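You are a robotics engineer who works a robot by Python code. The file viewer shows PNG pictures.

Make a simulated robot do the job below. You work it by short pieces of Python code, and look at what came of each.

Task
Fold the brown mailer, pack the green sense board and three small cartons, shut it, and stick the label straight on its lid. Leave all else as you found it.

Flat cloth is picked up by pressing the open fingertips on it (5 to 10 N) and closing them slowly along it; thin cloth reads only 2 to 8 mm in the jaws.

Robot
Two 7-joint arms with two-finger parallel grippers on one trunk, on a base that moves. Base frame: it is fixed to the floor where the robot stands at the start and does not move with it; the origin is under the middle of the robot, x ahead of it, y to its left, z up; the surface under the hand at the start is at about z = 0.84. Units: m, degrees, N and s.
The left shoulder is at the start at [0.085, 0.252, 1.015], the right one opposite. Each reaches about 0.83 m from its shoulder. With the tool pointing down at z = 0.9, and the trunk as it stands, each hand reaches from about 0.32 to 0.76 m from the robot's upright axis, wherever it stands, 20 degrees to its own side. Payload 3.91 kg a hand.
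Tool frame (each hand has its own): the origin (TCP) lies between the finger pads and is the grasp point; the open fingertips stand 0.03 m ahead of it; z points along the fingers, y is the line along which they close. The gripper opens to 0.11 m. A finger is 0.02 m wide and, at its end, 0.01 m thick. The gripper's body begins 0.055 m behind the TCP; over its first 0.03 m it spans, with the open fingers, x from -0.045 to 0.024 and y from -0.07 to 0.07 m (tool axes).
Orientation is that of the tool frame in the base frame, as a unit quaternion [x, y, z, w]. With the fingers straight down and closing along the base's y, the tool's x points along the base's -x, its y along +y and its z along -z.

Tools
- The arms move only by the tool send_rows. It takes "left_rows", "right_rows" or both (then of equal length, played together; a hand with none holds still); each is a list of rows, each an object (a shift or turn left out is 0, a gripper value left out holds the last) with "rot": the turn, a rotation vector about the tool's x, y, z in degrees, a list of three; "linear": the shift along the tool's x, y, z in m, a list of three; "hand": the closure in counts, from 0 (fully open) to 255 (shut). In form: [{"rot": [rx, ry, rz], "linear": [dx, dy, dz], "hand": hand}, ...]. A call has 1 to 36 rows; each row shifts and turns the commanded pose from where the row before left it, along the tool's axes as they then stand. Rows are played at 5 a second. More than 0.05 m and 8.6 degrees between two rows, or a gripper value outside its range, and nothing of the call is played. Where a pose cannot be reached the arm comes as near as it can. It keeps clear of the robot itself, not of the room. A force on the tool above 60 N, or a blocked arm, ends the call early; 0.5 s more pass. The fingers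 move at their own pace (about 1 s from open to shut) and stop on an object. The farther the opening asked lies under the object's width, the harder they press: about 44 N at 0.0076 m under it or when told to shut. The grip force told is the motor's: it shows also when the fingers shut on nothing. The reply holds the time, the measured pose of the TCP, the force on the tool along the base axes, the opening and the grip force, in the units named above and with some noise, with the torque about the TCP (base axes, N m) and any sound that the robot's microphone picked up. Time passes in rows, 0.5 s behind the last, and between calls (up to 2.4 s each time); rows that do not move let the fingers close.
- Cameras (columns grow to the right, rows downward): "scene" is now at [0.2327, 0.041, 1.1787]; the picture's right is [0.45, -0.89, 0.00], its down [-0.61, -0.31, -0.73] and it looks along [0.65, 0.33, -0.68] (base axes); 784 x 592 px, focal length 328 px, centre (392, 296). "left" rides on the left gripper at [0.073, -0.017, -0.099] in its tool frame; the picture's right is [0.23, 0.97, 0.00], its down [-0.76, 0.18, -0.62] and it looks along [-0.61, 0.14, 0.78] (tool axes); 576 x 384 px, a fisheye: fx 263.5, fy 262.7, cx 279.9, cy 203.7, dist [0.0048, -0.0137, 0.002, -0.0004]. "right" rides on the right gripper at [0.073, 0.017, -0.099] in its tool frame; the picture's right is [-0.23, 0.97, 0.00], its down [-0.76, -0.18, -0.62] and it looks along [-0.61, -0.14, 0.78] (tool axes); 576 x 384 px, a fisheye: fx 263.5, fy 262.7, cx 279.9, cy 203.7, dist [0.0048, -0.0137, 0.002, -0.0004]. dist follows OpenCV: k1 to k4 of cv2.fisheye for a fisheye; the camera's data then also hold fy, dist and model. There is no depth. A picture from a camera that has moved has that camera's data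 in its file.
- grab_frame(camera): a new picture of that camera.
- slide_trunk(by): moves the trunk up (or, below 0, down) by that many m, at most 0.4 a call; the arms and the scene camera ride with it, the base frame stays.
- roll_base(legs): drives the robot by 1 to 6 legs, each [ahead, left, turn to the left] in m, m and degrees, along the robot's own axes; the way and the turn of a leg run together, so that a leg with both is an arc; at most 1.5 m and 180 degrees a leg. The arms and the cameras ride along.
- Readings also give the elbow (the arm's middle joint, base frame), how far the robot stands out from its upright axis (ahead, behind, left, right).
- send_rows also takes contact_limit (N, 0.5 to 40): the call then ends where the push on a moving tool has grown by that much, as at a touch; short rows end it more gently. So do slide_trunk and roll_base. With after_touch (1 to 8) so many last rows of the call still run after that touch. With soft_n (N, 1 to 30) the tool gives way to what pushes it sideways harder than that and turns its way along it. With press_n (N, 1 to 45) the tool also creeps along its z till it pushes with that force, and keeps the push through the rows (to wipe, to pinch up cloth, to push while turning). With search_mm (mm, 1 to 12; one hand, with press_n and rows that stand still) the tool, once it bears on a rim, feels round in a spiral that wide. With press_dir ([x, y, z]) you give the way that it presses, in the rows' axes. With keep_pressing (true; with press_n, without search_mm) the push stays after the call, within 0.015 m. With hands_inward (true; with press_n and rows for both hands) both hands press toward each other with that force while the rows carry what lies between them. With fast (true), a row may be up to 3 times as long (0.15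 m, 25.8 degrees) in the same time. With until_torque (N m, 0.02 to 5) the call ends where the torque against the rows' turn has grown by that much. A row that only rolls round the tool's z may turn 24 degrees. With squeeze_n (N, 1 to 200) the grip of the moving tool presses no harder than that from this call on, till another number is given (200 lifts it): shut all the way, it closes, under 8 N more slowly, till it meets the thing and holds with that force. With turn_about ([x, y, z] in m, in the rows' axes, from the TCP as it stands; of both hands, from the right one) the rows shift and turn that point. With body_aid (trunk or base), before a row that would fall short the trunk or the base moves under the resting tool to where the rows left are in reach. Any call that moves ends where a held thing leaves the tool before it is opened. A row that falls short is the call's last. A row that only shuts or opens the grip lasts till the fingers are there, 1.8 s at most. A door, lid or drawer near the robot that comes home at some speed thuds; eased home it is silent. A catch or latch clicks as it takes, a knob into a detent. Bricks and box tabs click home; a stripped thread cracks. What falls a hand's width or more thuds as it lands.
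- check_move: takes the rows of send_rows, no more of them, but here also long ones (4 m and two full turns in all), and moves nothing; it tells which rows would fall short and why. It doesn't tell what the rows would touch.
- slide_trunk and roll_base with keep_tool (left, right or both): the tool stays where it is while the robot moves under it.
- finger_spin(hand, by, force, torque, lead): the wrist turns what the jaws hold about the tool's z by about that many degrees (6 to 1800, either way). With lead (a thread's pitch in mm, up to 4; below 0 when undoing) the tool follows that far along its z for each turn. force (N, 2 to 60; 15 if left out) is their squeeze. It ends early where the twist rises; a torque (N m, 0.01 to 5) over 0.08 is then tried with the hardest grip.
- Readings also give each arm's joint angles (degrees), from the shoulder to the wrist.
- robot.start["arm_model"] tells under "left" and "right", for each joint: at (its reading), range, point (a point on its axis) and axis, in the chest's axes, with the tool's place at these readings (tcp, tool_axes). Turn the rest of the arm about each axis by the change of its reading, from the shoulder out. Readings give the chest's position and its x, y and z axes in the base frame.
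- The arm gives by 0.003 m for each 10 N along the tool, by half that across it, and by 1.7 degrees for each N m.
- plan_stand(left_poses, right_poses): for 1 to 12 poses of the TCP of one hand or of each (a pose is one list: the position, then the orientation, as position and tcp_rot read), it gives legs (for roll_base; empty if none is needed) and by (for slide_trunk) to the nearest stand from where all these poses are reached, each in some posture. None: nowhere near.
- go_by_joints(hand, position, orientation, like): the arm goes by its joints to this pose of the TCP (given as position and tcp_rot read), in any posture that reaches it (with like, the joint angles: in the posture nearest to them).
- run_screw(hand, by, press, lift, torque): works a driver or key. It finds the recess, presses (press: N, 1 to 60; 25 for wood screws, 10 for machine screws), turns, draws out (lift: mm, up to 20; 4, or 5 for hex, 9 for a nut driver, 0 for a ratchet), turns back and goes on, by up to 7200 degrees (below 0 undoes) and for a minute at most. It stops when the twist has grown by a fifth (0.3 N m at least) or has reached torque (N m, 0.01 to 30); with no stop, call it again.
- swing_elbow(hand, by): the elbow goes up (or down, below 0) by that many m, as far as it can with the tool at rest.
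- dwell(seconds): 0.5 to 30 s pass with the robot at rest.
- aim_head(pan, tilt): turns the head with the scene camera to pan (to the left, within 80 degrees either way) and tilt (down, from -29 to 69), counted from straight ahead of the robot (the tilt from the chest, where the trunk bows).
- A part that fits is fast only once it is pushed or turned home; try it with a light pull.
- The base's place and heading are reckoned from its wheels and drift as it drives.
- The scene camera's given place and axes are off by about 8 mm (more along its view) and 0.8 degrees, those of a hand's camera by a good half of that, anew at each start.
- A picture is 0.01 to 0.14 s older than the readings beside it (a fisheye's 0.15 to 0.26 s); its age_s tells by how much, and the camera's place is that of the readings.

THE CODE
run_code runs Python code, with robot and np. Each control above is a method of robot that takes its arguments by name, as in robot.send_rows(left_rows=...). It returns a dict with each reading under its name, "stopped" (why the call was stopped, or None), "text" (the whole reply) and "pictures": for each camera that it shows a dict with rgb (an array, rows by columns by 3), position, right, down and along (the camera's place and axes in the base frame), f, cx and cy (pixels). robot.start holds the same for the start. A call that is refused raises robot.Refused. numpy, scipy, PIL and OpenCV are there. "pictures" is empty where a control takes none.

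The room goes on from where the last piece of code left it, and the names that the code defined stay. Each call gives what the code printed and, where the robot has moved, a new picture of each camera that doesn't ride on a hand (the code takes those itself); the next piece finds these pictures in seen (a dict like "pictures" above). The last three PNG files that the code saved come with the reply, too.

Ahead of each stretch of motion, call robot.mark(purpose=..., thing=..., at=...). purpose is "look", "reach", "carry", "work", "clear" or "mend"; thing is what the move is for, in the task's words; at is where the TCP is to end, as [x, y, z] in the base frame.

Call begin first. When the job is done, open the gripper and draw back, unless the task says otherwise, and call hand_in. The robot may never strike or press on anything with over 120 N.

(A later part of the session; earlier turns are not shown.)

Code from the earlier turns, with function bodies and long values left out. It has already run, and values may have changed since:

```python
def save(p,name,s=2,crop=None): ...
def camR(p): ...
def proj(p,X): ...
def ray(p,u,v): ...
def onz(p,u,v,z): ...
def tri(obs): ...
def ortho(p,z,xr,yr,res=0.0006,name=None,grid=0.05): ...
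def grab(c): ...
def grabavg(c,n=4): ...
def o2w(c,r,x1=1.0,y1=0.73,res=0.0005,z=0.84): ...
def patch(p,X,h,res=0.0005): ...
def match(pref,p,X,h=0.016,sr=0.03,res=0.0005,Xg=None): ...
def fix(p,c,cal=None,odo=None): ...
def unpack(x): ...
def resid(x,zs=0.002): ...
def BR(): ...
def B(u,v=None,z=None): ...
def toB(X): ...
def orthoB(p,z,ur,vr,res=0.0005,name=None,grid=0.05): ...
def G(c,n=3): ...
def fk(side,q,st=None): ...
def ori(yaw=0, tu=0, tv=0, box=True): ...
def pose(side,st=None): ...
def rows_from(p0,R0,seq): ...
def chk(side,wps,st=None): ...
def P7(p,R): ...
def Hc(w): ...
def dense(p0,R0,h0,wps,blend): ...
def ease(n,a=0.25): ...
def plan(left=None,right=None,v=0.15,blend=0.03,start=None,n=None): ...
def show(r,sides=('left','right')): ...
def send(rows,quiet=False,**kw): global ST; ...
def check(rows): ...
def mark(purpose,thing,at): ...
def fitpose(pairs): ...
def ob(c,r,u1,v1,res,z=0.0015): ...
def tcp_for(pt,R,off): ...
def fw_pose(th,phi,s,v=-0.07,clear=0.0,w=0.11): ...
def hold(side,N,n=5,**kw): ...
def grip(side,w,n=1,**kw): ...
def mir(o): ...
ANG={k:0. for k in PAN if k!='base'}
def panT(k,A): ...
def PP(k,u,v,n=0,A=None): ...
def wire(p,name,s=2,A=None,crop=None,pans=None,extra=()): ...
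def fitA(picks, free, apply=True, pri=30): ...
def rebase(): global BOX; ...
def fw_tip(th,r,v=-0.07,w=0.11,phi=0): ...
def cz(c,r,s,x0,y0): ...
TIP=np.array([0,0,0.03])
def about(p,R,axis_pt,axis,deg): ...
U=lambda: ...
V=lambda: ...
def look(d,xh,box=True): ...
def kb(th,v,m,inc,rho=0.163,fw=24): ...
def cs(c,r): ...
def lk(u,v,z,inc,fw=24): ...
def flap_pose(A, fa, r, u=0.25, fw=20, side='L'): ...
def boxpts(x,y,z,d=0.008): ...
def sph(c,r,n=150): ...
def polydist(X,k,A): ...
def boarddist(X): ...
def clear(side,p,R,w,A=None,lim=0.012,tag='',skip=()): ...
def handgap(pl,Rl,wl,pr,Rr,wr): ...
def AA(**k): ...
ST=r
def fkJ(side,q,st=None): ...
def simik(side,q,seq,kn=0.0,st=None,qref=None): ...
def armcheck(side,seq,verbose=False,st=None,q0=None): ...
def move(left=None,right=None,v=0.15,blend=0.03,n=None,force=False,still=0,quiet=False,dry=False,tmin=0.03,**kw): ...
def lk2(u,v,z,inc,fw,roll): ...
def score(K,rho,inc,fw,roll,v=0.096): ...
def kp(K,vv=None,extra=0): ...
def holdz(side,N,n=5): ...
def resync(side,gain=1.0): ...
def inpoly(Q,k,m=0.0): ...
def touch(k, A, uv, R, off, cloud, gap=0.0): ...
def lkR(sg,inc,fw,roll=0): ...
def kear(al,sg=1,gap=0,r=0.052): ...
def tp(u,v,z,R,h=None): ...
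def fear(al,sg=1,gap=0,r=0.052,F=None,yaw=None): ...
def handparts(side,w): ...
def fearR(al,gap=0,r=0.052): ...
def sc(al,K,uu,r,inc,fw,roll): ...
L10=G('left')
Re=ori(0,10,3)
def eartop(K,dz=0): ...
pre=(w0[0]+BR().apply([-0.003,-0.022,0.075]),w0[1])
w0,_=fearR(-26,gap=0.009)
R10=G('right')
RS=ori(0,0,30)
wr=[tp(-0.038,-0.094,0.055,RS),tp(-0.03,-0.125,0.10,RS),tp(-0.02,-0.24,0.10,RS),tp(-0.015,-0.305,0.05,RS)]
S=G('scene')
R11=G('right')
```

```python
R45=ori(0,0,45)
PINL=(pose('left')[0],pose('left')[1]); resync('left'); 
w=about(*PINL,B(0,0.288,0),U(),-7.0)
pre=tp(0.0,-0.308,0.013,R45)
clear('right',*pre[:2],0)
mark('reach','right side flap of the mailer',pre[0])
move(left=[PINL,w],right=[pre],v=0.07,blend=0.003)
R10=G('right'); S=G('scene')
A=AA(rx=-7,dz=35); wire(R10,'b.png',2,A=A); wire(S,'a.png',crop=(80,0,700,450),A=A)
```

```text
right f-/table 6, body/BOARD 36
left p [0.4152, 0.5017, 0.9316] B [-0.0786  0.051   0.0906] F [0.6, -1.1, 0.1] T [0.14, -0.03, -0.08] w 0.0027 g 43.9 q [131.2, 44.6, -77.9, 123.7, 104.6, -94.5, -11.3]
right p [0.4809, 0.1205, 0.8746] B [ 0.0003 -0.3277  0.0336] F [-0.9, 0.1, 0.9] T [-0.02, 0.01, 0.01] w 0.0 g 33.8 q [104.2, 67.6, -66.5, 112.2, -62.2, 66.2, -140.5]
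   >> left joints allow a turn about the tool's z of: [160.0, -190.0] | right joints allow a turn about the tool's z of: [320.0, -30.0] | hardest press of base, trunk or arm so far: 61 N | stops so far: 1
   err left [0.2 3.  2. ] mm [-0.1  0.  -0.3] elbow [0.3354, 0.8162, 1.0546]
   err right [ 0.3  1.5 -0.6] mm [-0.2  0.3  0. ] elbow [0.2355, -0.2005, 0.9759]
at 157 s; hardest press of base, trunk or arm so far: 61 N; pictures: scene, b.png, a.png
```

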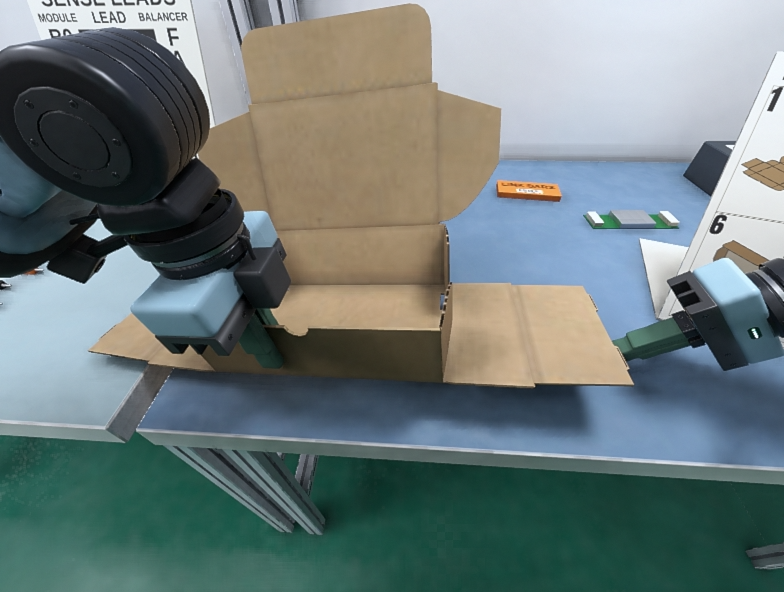

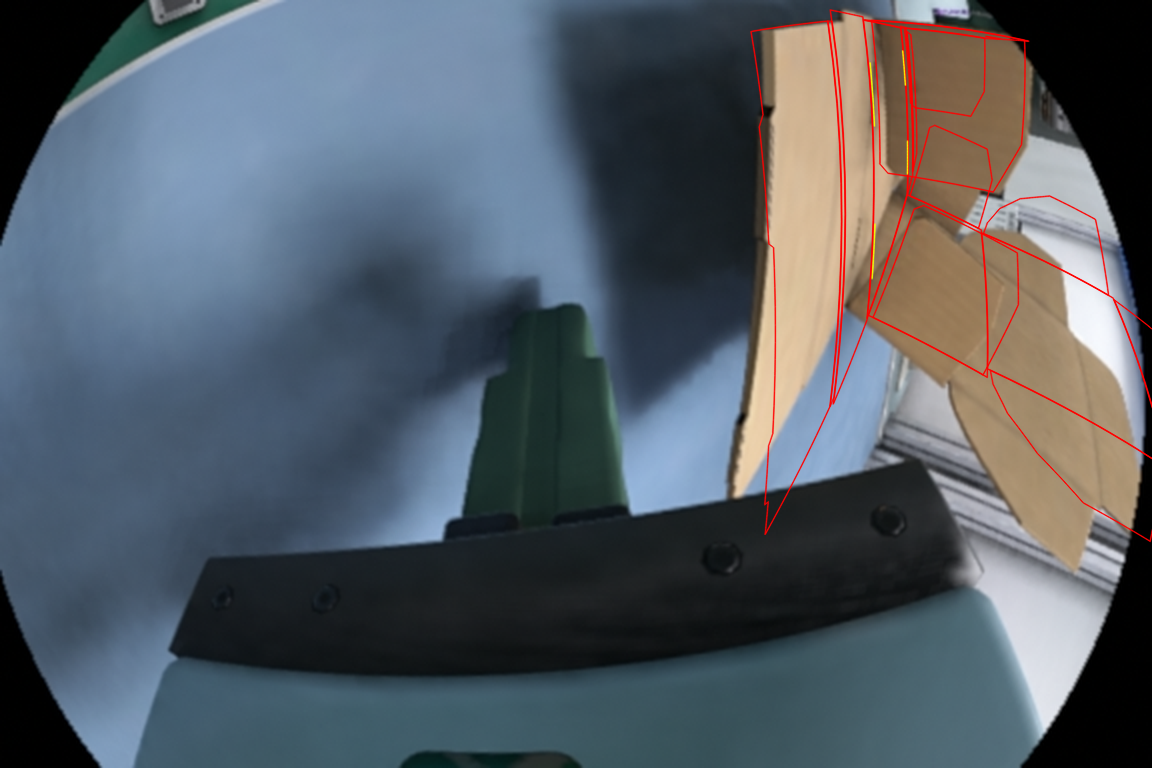

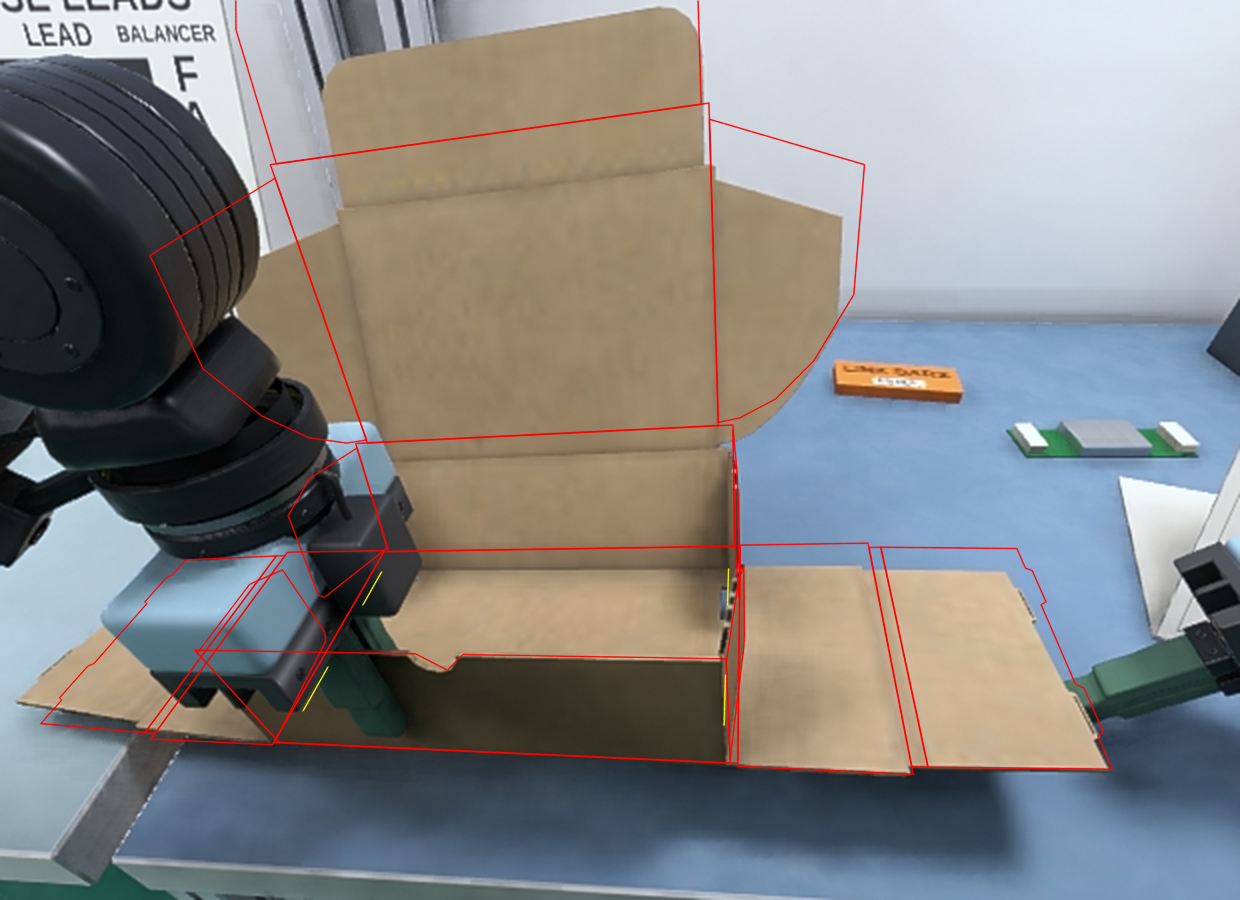

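```python
def edgeA(O,sg=-1,s=0.045,tilt=45,el=3):
    sd='L' if sg>0 else 'R'; A=AA(**{'O'+sd:O,'S'+sd:el,'I'+sd:el}); R=ori(0,0,-sg*tilt)
    return tcp_for(PP('I'+sd,0,sg*0.287,-0.001,A),R,[0,-sg*0.016,0.03-s]),R
for O in(15,18,20,25): print(O,toB(edgeA(O)[0]+R45.apply(TIP)))
ins=tp(0,-0.265,0.013,R45)
mark('work','right side wall of the mailer',edgeA(19)[0])
move(right=[ins],v=0.07)
move(left=[(PINL[0]+[0,0,-0.002],PINL[1])],right=[edgeA(19)],n=8)
hold('left',15,4); show(ST,['right'])
R10=G('right'); S=G('scene')
A=AA(OR=19,SR=3,IR=3); wire(R10,'b.png',2,A=A); wire(S,'a.png',crop=(80,0,700,450),A=A)
```

```text
15 [-0.     -0.2588  0.0066]
18 [-0.     -0.256   0.0146]
20 [-0.     -0.254   0.0199]
25 [ 0.     -0.248   0.0326]
right p [0.4829, 0.1631, 0.8766] B [ 0.0008 -0.285   0.0356] F [-0.2, 0.1, 1.9] T [-0.01, -0.06, -0.03] w 0.0 g 33.9 q [105.0, 62.5, -67.1, 114.4, -67.1, 63.6, -133.3]
   >> right joints allow a turn about the tool's z of: [340.0, -40.0] | hardest press of base, trunk or arm so far: 61 N | stops so far: 1
   err right [0.8 1.2 1.4] mm [-0.3 -0.2  0.2] elbow [0.258, -0.1833, 0.97]
left p [0.4127, 0.4911, 0.8988] B [-0.0808  0.0403  0.0578] F [1.9, 3.6, 5.6] T [-0.57, -0.07, 0.09] w 0.0027 g 44.3 q [130.1, 39.5, -82.3, 123.9, 99.7, -97.1, -6.8]
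right p [0.4826, 0.1711, 0.8797] B [ 0.0003 -0.2771  0.0387] F [-0.5, -1.6, -2.0] T [0.03, 0.02, 0.01] w 0.0 g 34.0 q [105.2, 61.4, -66.9, 114.5, -67.5, 63.2, -132.0]
   >> left joints allow a turn about the tool's z of: [160.0, -180.0] | right joints allow a turn about the tool's z of: [340.0, -40.0] | hardest press of base, trunk or arm so far: 61 N | stops so far: 1
   err left [-1.9  1.3  1.1] mm [0.1 0.1 0.1] elbow [0.355, 0.7911, 1.0518]
   err right [ 0.3 -0.8  0.2] mm [ 0.3 -0.2  0.2] elbow [0.2631, -0.1819, 0.9695]
left p [0.4125, 0.4911, 0.8987] B [-0.081   0.0403  0.0577] F [1.2, 4.2, 14.7] T [0.17, -0.08, 0.12] w 0.0027 g 43.5 q [130.0, 39.5, -82.2, 123.9, 99.5, -97.1, -6.8]
   >> left joints allow a turn about the tool's z of: [160.0, -180.0] | hardest press of base, trunk or arm so far: 61 N | stops so far: 1
right p [0.4823, 0.1712, 0.8799] B [-0.     -0.277   0.0389] F [0.0, -1.0, 0.0] T [0.05, 0.0, 0.01] w 0.0 g 34.3 q [105.2, 61.4, -66.9, 114.5, -67.5, 63.2, -132.0]
   >> left joints allow a turn about the tool's z of: [160.0, -180.0] | hardest press of base, trunk or arm so far: 61 N | stops so far: 1
at 161 s; hardest press of base, trunk or arm so far: 61 N; pictures: scene, b.png, a.png
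```

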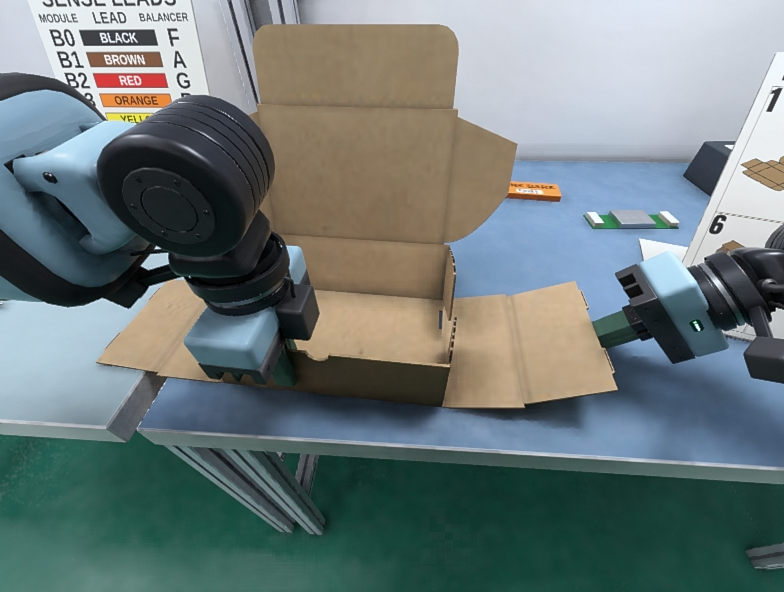

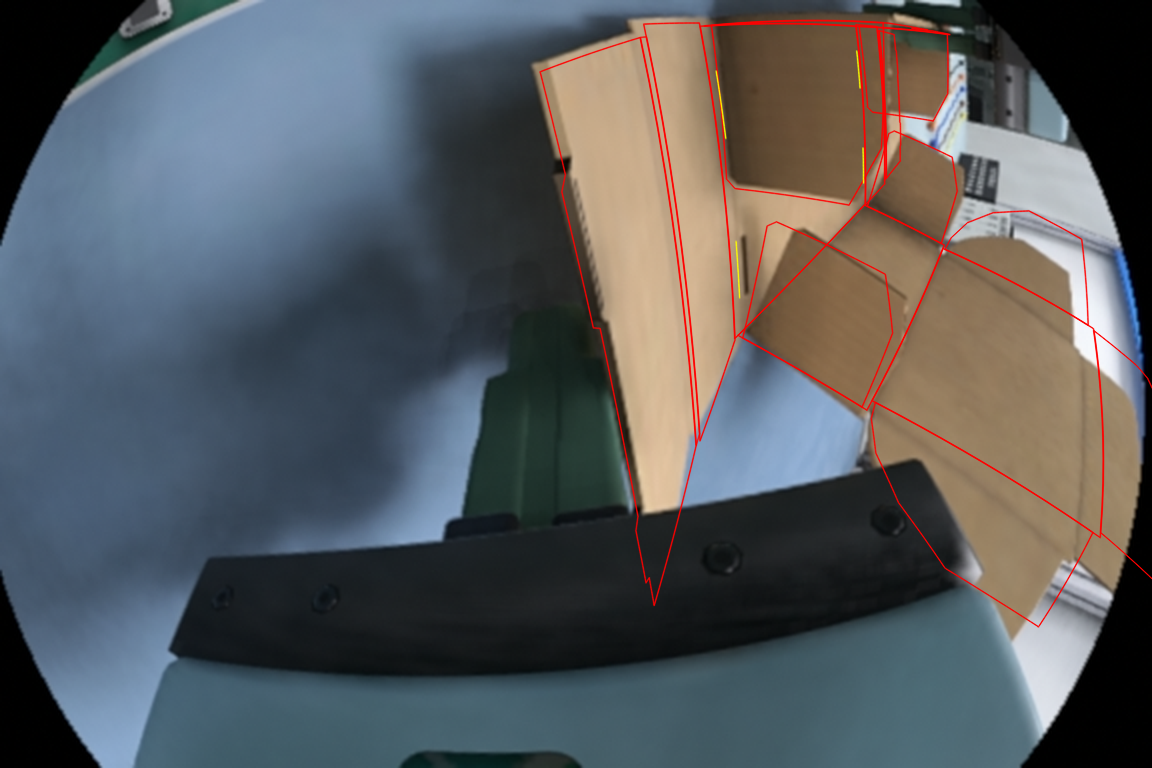

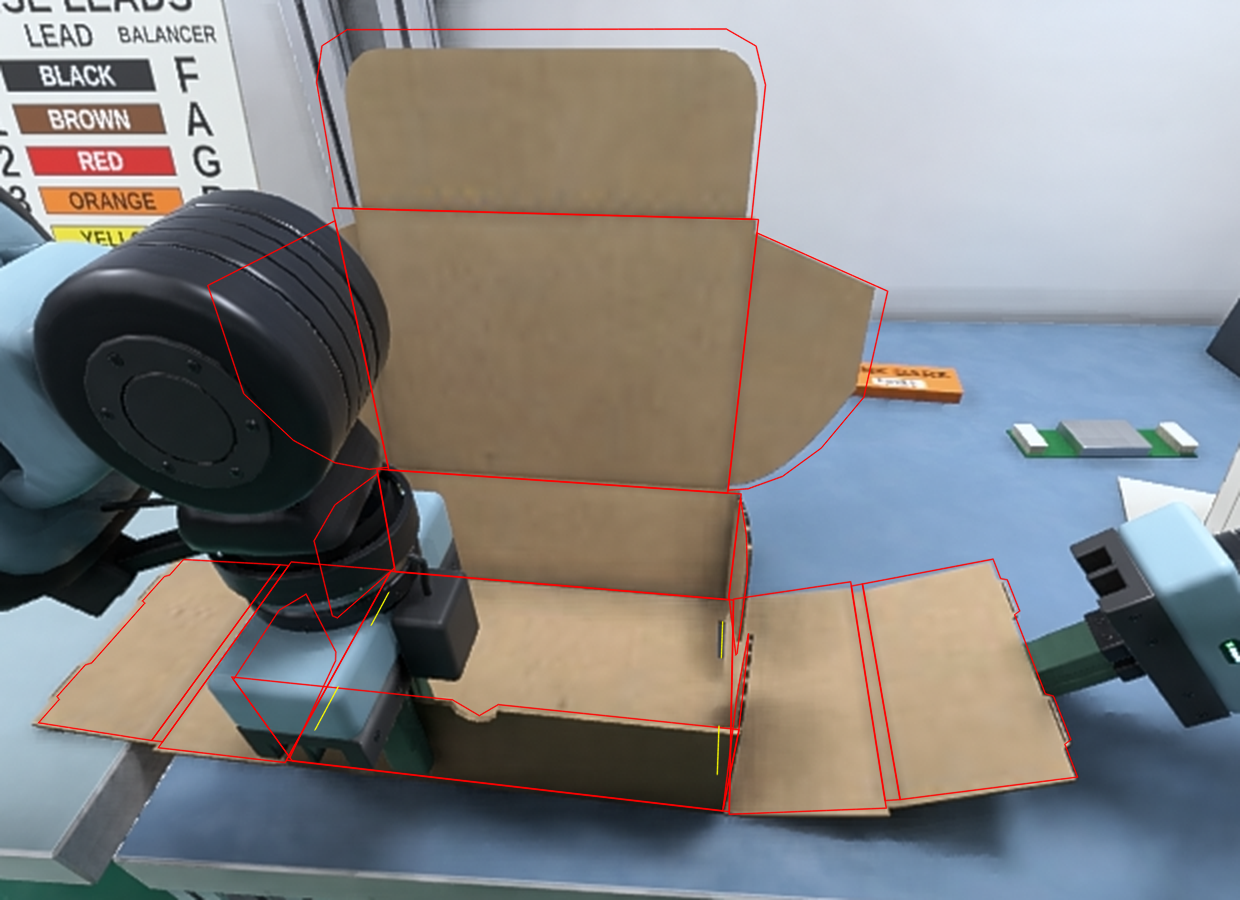

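```python
ANG.update(K=68,du=-1.5,dv=1.3); rebase()
def fingers(w):
    h=w/2; f=np.concatenate([boxpts((-.01,.01),(h,h+.01),(0,.03),0.005),boxpts((-.01,.01),(h,h+.016),(-.055,0),0.005)]); return f,f*[1,-1,1]
def roll_pose(O,Sa,Ia,sg,tilt,w=None,r=0.058,u=0.0,gap=0.0):
    sd='L' if sg>0 else 'R'; A=AA(**{'O'+sd:O,'S'+sd:Sa,'I'+sd:Ia}); R=ori(0,0,-sg*tilt)
    def at(w):
        fp,fm=fingers(w); fi,fo=(fm,fp) if sg>0 else (fp,fm)
        p,_=touch('I'+sd,A,(u,sg*(0.211+r)),R,[0,-sg*(w/2+0.004),0.03],fi,gap)
        Rp,t=panT('O'+sd,A); Q=(p+R.apply(fo)-t)@Rp; ins=inpoly(Q,'O'+sd)
        return p,(Q[ins,2].max()+0.001 if ins.any() else -1)
    if w is None:
        w=0.07
        for i in range(12):
            p,pen=at(w)
            if pen<-0.5: w-=0.004; continue
            w=float(np.clip(w+pen/np.cos(np.radians(tilt)),0.003,0.11))
    return at(w)[0],R,Hc(w),A,w
def phaseA(sg):
    out=[edgeA(O,sg,np.interp(O,[15,42],[0.045,0.038]),45,np.interp(O,[15,42],[8,5]))+(255,) for O in range(19,43,5)]
    for O in range(48,91,6):
        x=roll_pose(O,5,5,sg,np.interp(O,[48,90],[45,30]),np.interp(O,[48,90],[0,0.066]),np.interp(O,[48,90],[0.046,0.058])); out.append(x[:3])
    return out
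def phaseB(sg): return [roll_pose(90,Sa,5,sg,30,0.068)[:3] for Sa in range(12,86,9)]
def phaseC(sg,I0=10,I1=86): return [roll_pose(90,88,Ia,sg,np.interp(Ia,[5,40],[30,0]))[:3] for Ia in np.arange(I0,I1+1,6)]
LP=pose('left')
for nm,ph in(('A',phaseA(-1)),('B',phaseB(-1)),('C',phaseC(-1,4,88))):
    for w in ph:
        wd=0.11*(1-w[2]/255); print(nm,toB(w[0]).round(3),round(wd,3),handgap(*LP,0.003,w[0],w[1],wd),end=''); clear('right',w[0],w[1],wd,skip=('OR','SR','IR'))
move(right=phaseA(-1)+phaseB(-1)+phaseC(-1,4,88),dry=True,v=0.08)
```

```text
BOX [0.4905 0.4494 0.841 ] -2.0
A [ 0.    -0.271  0.05 ] 0.0 (np.float64(0.238), 'body/body') right clear
A [-0.    -0.266  0.062] 0.0 (np.float64(0.233), 'body/body') right clear
A [ 0.    -0.26   0.074] 0.0 (np.float64(0.228), 'body/body') right clear
A [ 0.    -0.254  0.085] 0.0 (np.float64(0.22), 'body/f+') right clear
A [ 0.    -0.247  0.095] 0.0 (np.float64(0.21), 'body/f+') right clear
A [ 0.    -0.236  0.119] 0.0 (np.float64(0.194), 'body/f+') right clear
A [-0.    -0.229  0.127] 0.009 (np.float64(0.182), 'body/f+') right clear
A [ 0.    -0.221  0.133] 0.019 (np.float64(0.169), 'body/f+') right clear
A [-0.    -0.211  0.14 ] 0.028 (np.float64(0.156), 'body/f+') right clear
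A [ 0.    -0.201  0.145] 0.038 (np.float64(0.143), 'body/f+') right clear
A [-0.    -0.19   0.148] 0.047 (np.float64(0.129), 'body/f+') right clear
A [-0.    -0.179  0.151] 0.057 (np.float64(0.114), 'body/f+') right clear
A [ 0.    -0.167  0.152] 0.066 (np.float64(0.1), 'body/f+') right clear
B [ 0.   -0.16  0.15] 0.068 (np.float64(0.092), 'body/f+') right clear
B [ 0.    -0.149  0.147] 0.068 (np.float64(0.083), 'body/f+') right clear
B [ 0.    -0.14   0.142] 0.068 (np.float64(0.075), 'body/f+') right clear
B [ 0.    -0.131  0.135] 0.068 (np.float64(0.069), 'body/f+') right clear
B [-0.    -0.123  0.127] 0.068 (np.float64(0.064), 'body/f+') right clear
B [ 0.    -0.117  0.119] 0.068 (np.float64(0.058), 'body/f+') right f-/FR 11
B [ 0.    -0.113  0.11 ] 0.068 (np.float64(0.054), 'body/f+') right f-/FR 2
B [ 0.    -0.11   0.101] 0.068 (np.float64(0.053), 'body/f+') right f-/FR 1, f-/KR 11
B [ 0.    -0.109  0.091] 0.068 (np.float64(0.056), 'body/f+') right f-/FR 0, f-/KR 7
C [ 0.    -0.11   0.087] 0.072 (np.float64(0.057), 'body/f+') right f-/FR 1, f-/KR 6
C [-0.    -0.108  0.085] 0.069 (np.float64(0.052), 'body/body') right f-/FR 0, f-/KR 6
C [ 0.    -0.106  0.084] 0.065 (np.float64(0.045), 'body/body') right f-/FR 0, f-/KR 6
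C [-0.    -0.105  0.083] 0.062 (np.float64(0.038), 'body/body') right f-/FR 0, f-/KR 7
C [ 0.    -0.103  0.081] 0.059 (np.float64(0.033), 'body/body') right f-/FR 0, f-/KR 7
C [-0.    -0.102  0.079] 0.055 (np.float64(0.029), 'body/body') right f-/FR 0, f-/KR 7
C [ 0.    -0.101  0.077] 0.052 (np.float64(0.024), 'body/body') right f-/FR 1, f-/KR 7
C [-0.    -0.102  0.072] 0.048 (np.float64(0.026), 'body/body') right f-/FR 1, f-/KR 6
C [ 0.    -0.104  0.068] 0.044 (np.float64(0.028), 'body/body') right f-/FR 1, f-/KR 4
C [ 0.    -0.106  0.064] 0.04 (np.float64(0.029), 'body/body') right f-/FR 1, f-/KR 3
C [-0.    -0.109  0.061] 0.035 (np.float64(0.03), 'body/body') right f-/FR 1, f-/KR 3
C [-0.    -0.111  0.058] 0.03 (np.float64(0.031), 'body/body') right f-/FR 1, f-/KR 4
C [-0.    -0.114  0.055] 0.025 (np.float64(0.033), 'body/body') right f-/FR 1, f-/KR 3
C [ 0.    -0.117  0.053] 0.019 (np.float64(0.035), 'body/body') right f-/FR 1, f-/KR 4
C [ 0.    -0.12   0.052] 0.013 (np.float64(0.037), 'body/body') right f-/FR 1, f-/KR 4
  arm right table 0.080 board 0.090 q [133.  17. -88.  97. -82.  93. -97.] elbow [0.409 0.031 1.063] maxerr 0.0001
  hand-board 0.057
34 rows; every row is in reach
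at 161 s; hardest press of base, trunk or arm so far: 61 N; pictures: scene
```

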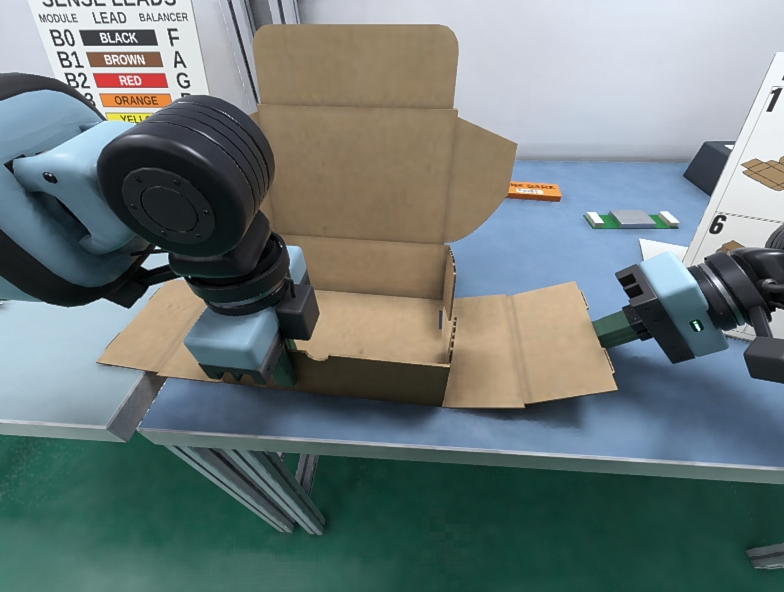

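```python
def phaseA(sg):
    out=[edgeA(O,sg,np.interp(O,[15,42],[0.045,0.038]),45,np.interp(O,[15,42],[8,5]))+(255,) for O in range(19,43,5)]
    for O in range(48,91,6):
        x=roll_pose(O,5,5,sg,np.interp(O,[48,90],[45,30]),np.interp(O,[48,90],[0,0.078]),np.interp(O,[48,90],[0.046,0.058])); out.append(x[:3])
    return out
def phaseB(sg,S0=12,S1=86): return [roll_pose(90,Sa,5,sg,30,0.078)[:3] for Sa in range(S0,S1,9)]
def phaseC(sg,I0=10,I1=86):
    out=[]
    for Ia in np.arange(I0,I1+0.1,6):
        t=np.interp(Ia,[5,62],[30,0]); w=roll_pose(90,88,Ia,sg,t)[4]+np.interp(Ia,[5,70,88],[0.003,0.0015,0.0005]); out.append(roll_pose(90,88,Ia,sg,t,w)[:3])
    return out
wr=phaseA(-1)+phaseB(-1,12,40)
mark('work','right side wall of the mailer',wr[-1][0])
move(right=wr,v=0.075,blend=0.006,still=2); show(ST,['left'])
R10=G('right'); S=G('scene')
ANG.update(OR=90,SR=39,IR=5); wire(R10,'b.png',2); wire(S,'a.png',crop=(80,0,700,450))
```

```text
right p [0.4853, 0.3121, 0.9738] B [-0.0005 -0.1374  0.1328] F [0.3, -2.5, 0.3] T [-0.01, 0.0, 0.0] w 0.0774 g 0.0 q [128.2, 32.9, -73.2, 106.5, -75.4, 77.7, -102.0]
   >> right joints allow a turn about the tool's z of: [300.0, -70.0] | hardest press of base, trunk or arm so far: 61 N | stops so far: 1
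   err right [-0.5 -2.4 -0.2] mm [-0.1 -0.1 -0.3] elbow [0.3796, -0.0573, 1.0429]
left p [0.4126, 0.491, 0.8987] B [-0.0794  0.0389  0.0577] F [-0.4, 3.7, 13.7] T [0.14, -0.03, 0.1] w 0.0027 g 44.5 q [129.9, 39.5, -82.2, 123.8, 99.5, -97.1, -6.9]
   >> right joints allow a turn about the tool's z of: [300.0, -70.0] | hardest press of base, trunk or arm so far: 61 N | stops so far: 1
at 165 s; hardest press of base, trunk or arm so far: 61 N; pictures: scene, b.png, a.png
```

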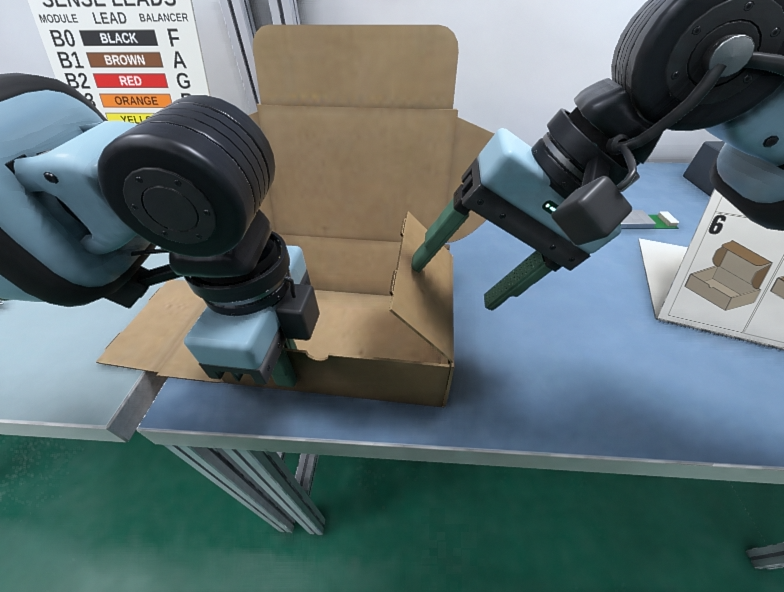

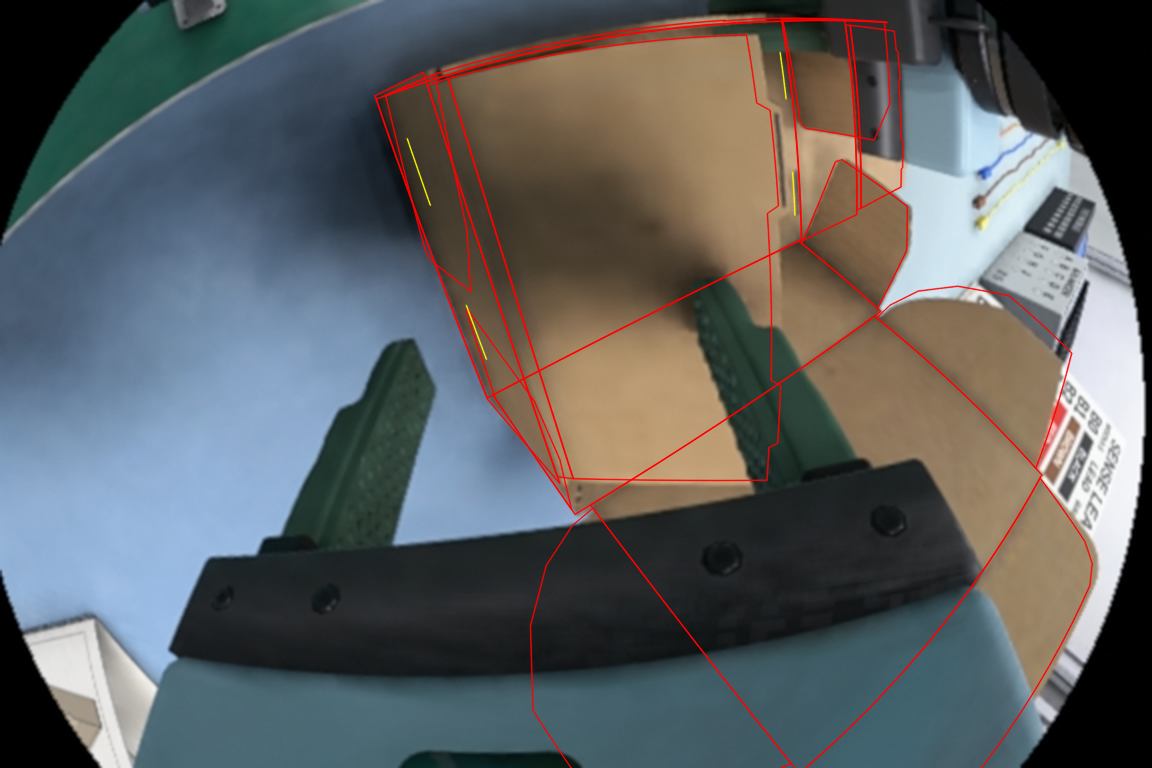

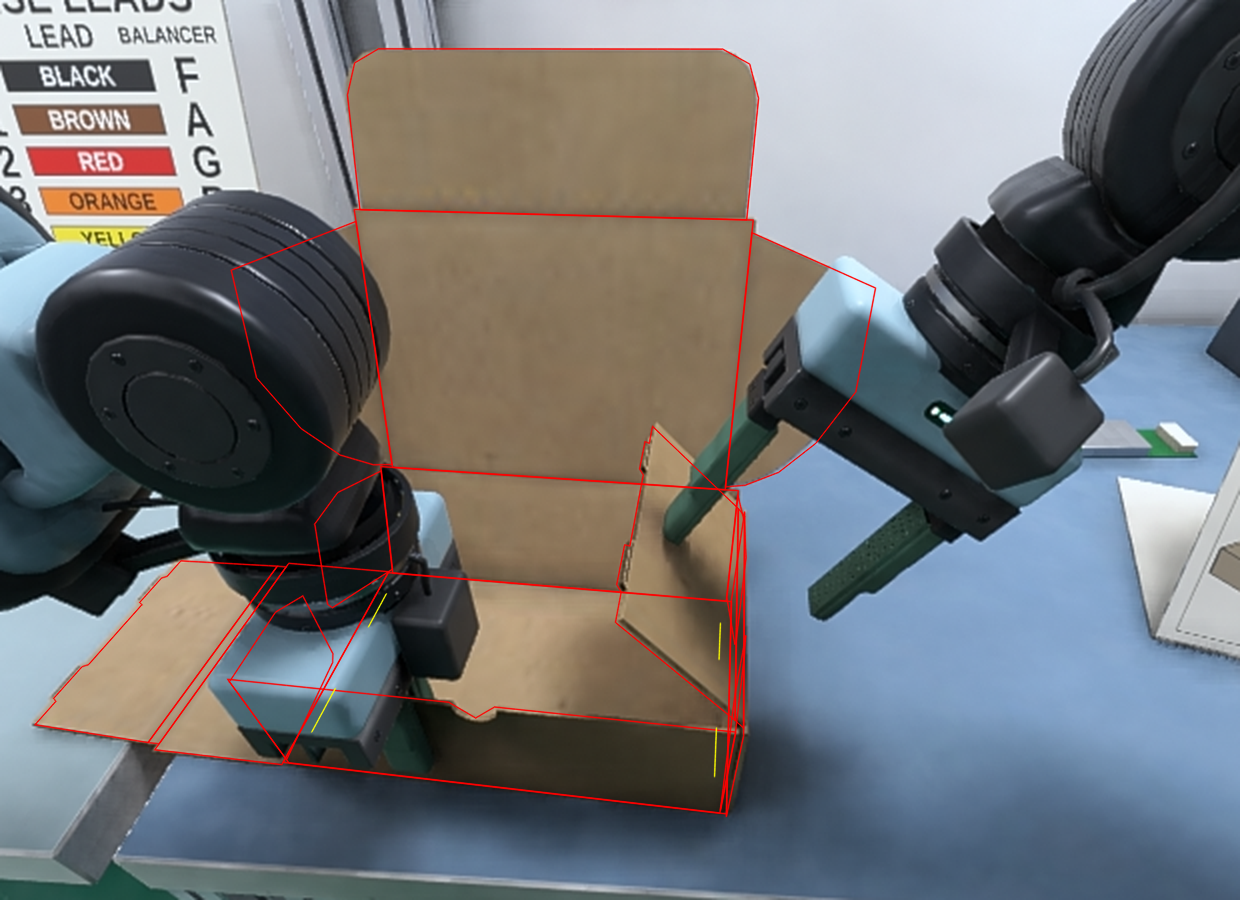

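```python
wr=phaseB(-1,48,86)+phaseC(-1,4,40)
mark('work','right side wall of the mailer',wr[-1][0])
move(right=wr,v=0.05,blend=0.004,still=3); show(ST,['left'])
R10=G('right'); S=G('scene')
ANG.update(OR=90,SR=88,IR=40,K=80); wire(R10,'b.png',2); wire(S,'a.png',crop=(80,0,700,450)); save(R10,'c.png',2)
```

```text
STOPPED: stopped in row 15 (right hand): the force on the tool passed its limit at 63 N (the readings are from after the stop); the commanded pose is now the measured one
right p [0.4901, 0.3401, 0.9504] B [ 0.0034 -0.1092  0.1094] F [0.3, -7.3, 8.5] T [0.26, 0.0, 0.06] w 0.0603 g 0.8 q [129.6, 26.6, -77.2, 103.3, -79.1, 79.2, -99.8]
   >> right joints allow a turn about the tool's z of: [290.0, -70.0] | hardest press of base, trunk or arm so far: 61 N | stops so far: 2, the hardest at 63 N | stopped in row 15 (right hand): the force on the tool passed its limit at 63 N (the readings are from after the stop); the commanded pose is now the measured one
   err right [ 3.4 -1.7 39.2] mm [12.9 -1.4  0.1] elbow [0.3956, -0.0227, 1.047]
Traceback (most recent call last):
  File "code73", line 4, in <module>
    move(right=wr,v=0.05,blend=0.004,still=3); show(ST,['left'])
    ~~~~^^^^^^^^^^^^^^^^^^^^^^^^^^^^^^^^^^^^^
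  File "code41", line 29, in move
    if r['stopped'] and 'as much as was asked' not in r['stopped']: raise RuntimeError('stopped')
                                                                    ^^^^^^^^^^^^^^^^^^^^^^^^^^^^^
RuntimeError: stopped
at 169 s; hardest force stop 63 N; hardest press of base, trunk or arm so far: 61 N; pictures: scene
```

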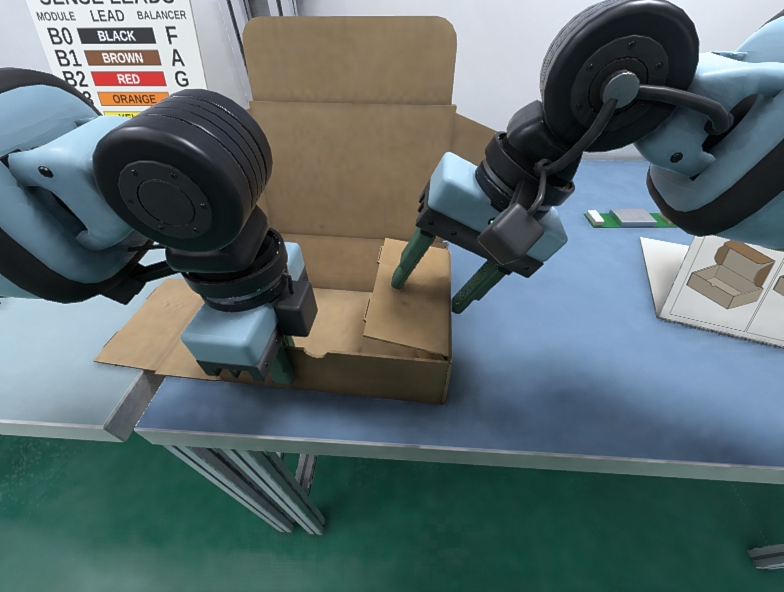

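```python
print(ST['text'])
R10=G('right',4); S=G('scene',5); L10=G('left')
ANG.update(OR=90,SR=65,IR=5,K=76); wire(R10,'b.png',2); save(S,'a.png',6,(330,210,480,410)); save(R10,'c.png',2.5)
```

```text
time_s: 168.8
left_position: [0.4163, 0.4921, 0.8996]
left_tcp_rot: [0.716, 0.698, 0.003, -0.003]
left_force: [0.1, 1.8, 3.7]
left_torque: [-0.1, 0.06, 0.09]
left_width: 0.0027
left_grip_force: 43.8
left_joint angles: [130.2, 39.5, -82.0, 123.4, 99.8, -97.5, -7.0]
left_elbow: [0.3562, 0.7909, 1.0461]
right_position: [0.4901, 0.3401, 0.9504]
right_tcp_rot: [0.015, 0.977, 0.212, 0.012]
right_force: [0.3, -7.3, 8.5]
right_torque: [0.26, 0.0, 0.06]
right_width: 0.0603
right_grip_force: 0.8
right_joint angles: [129.6, 26.6, -77.2, 103.3, -79.1, 79.2, -99.8]
right_elbow: [0.3956, -0.0227, 1.047]
right joints allow a turn about the tool's z of: [290.0, -70.0]
trunk travel left (down, up): [-0.277, 0.238]
robot x, y, heading: [-0.0037, 0.3474, 0.1]
stands out: [0.533, 0.319, 0.507, 0.441]
chest position: [0.0686, 0.3478, 1.0282]
chest axes: [[0.8209, 0.0038, -0.571], [-0.0042, 1.0, 0.0005], [0.571, 0.002, 0.8209]]
head pan, tilt: [4.9, 44.9]
hardest press of base, trunk or arm so far: 61 N
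stops so far: 2, the hardest at 63 N
stopped in row 15 (right hand): the force on the tool passed its limit at 63 N (the readings are from after the stop); the commanded pose is now the measured one
at 169 s; hardest press of base, trunk or arm so far: 61 N; pictures: b.png, a.png, c.png
```

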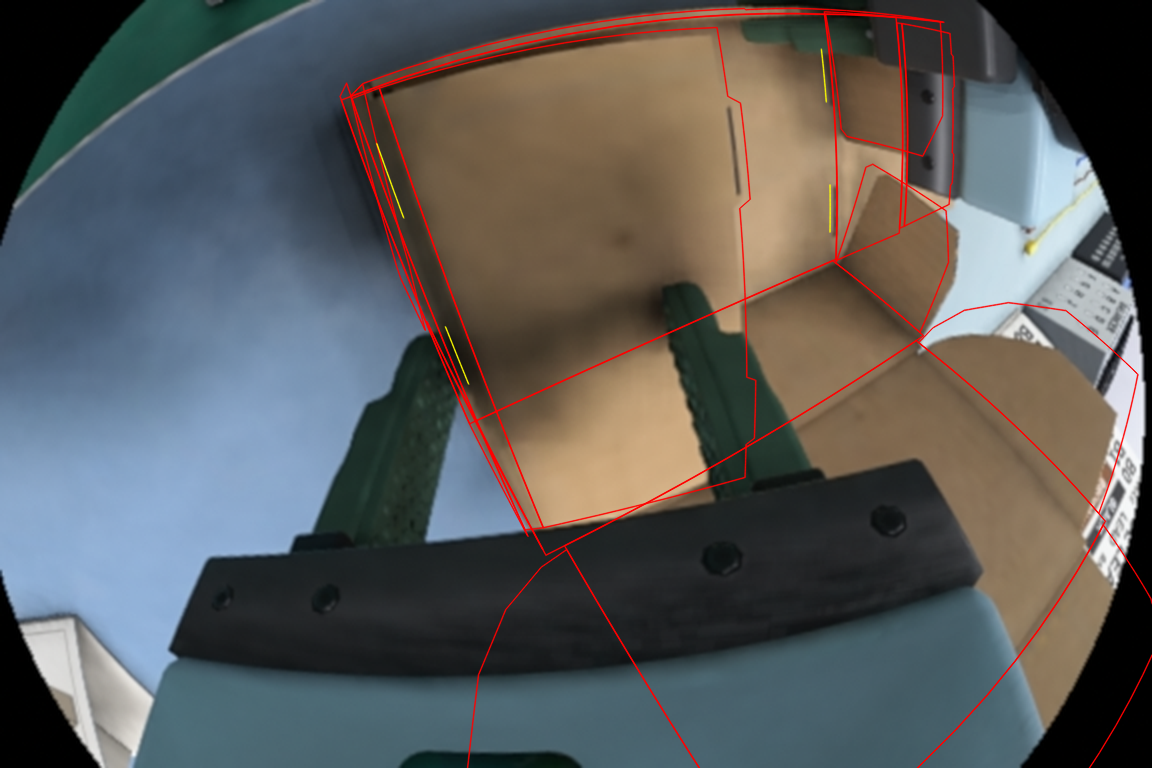

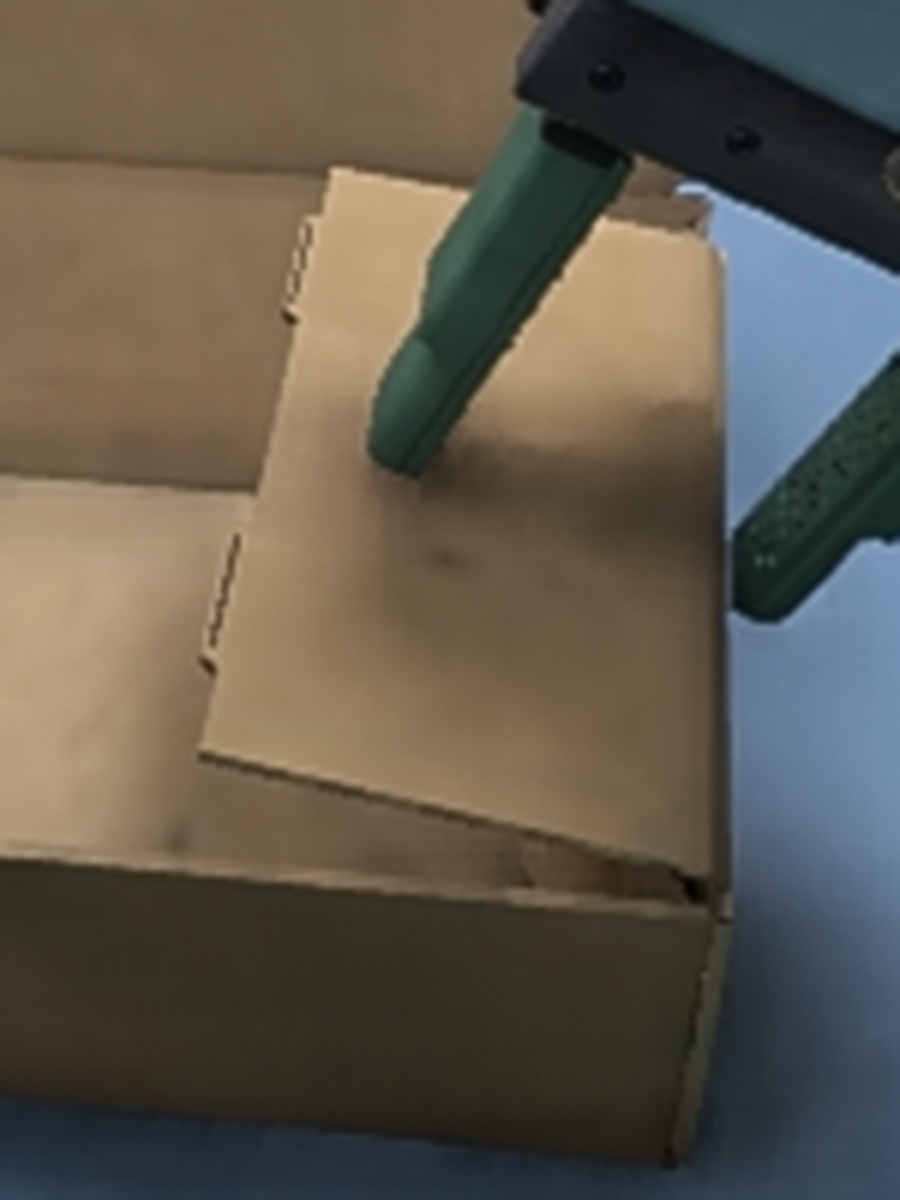

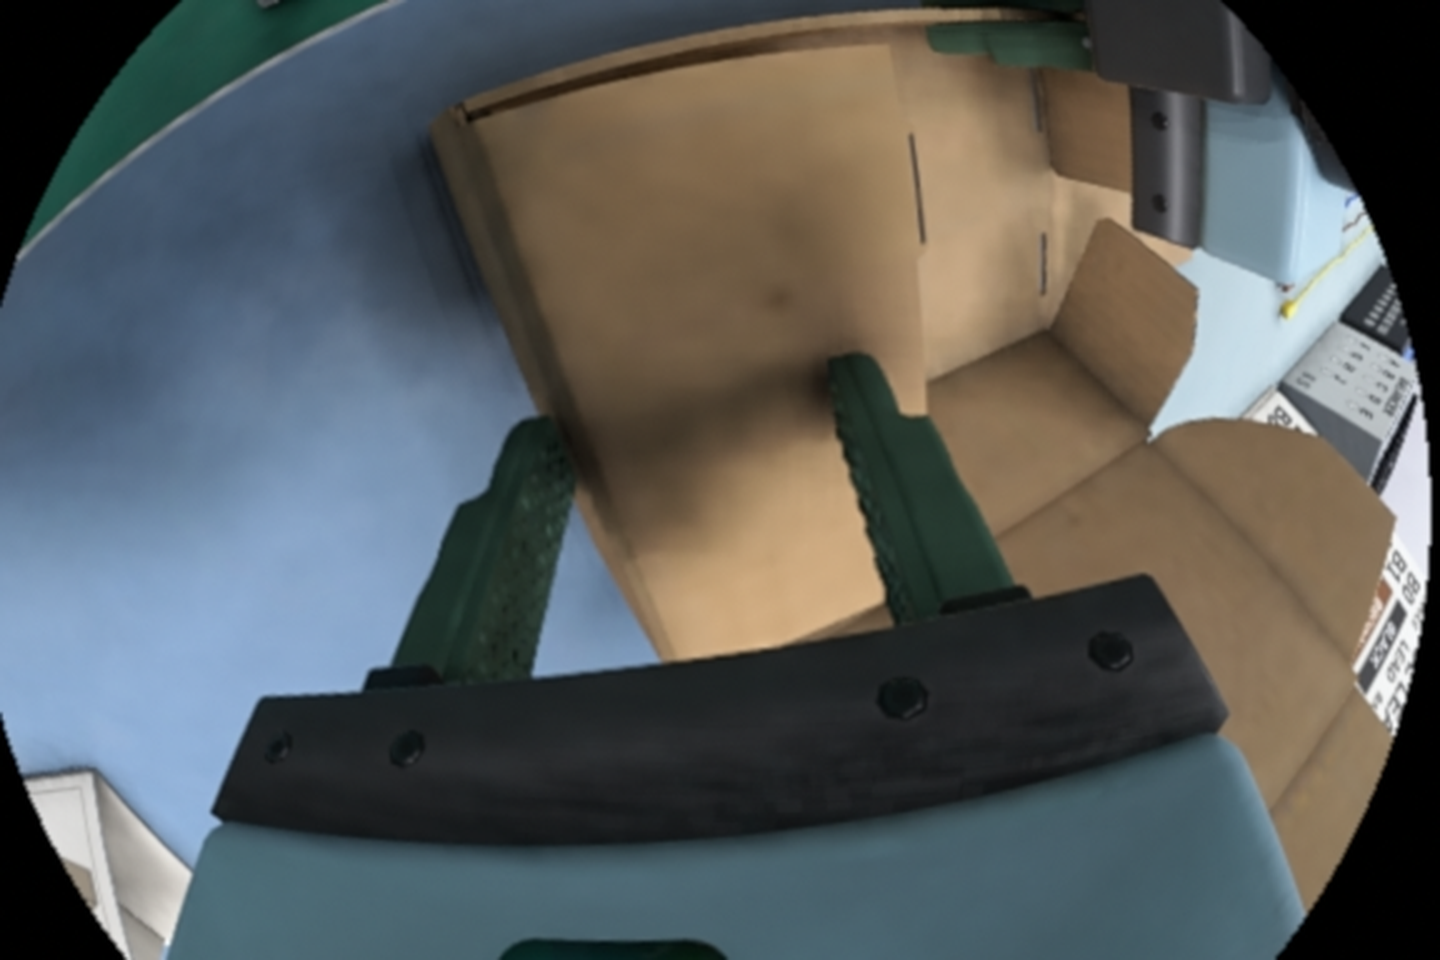

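```python
def zoom(p,crop,s,name,lo=0.5,hi=99.5,A=None,pans=None):
    q=dict(p); a=p['rgb'].astype(float); c=a[crop[1]:crop[3],crop[0]:crop[2]]; l,h=np.percentile(c,lo),np.percentile(c,hi)
    q['rgb']=(np.clip((a-l)/(h-l),0,1)**0.8*255).astype(np.uint8); wire(q,name,s,A=A,crop=crop,pans=pans if pans is not None else [])
S=G('scene',12); R10=G('right',8)
zoom(S,(355,315,465,410),12,'a.png'); zoom(R10,(160,0,380,90),6,'b.png'); zoom(S,(355,315,465,410),12,'c.png',A=AA(FR=115),pans=['FR','F','IR','SR','OR','base'])
```

```text
at 169 s; hardest press of base, trunk or arm so far: 61 N; pictures: a.png, b.png, c.png
```

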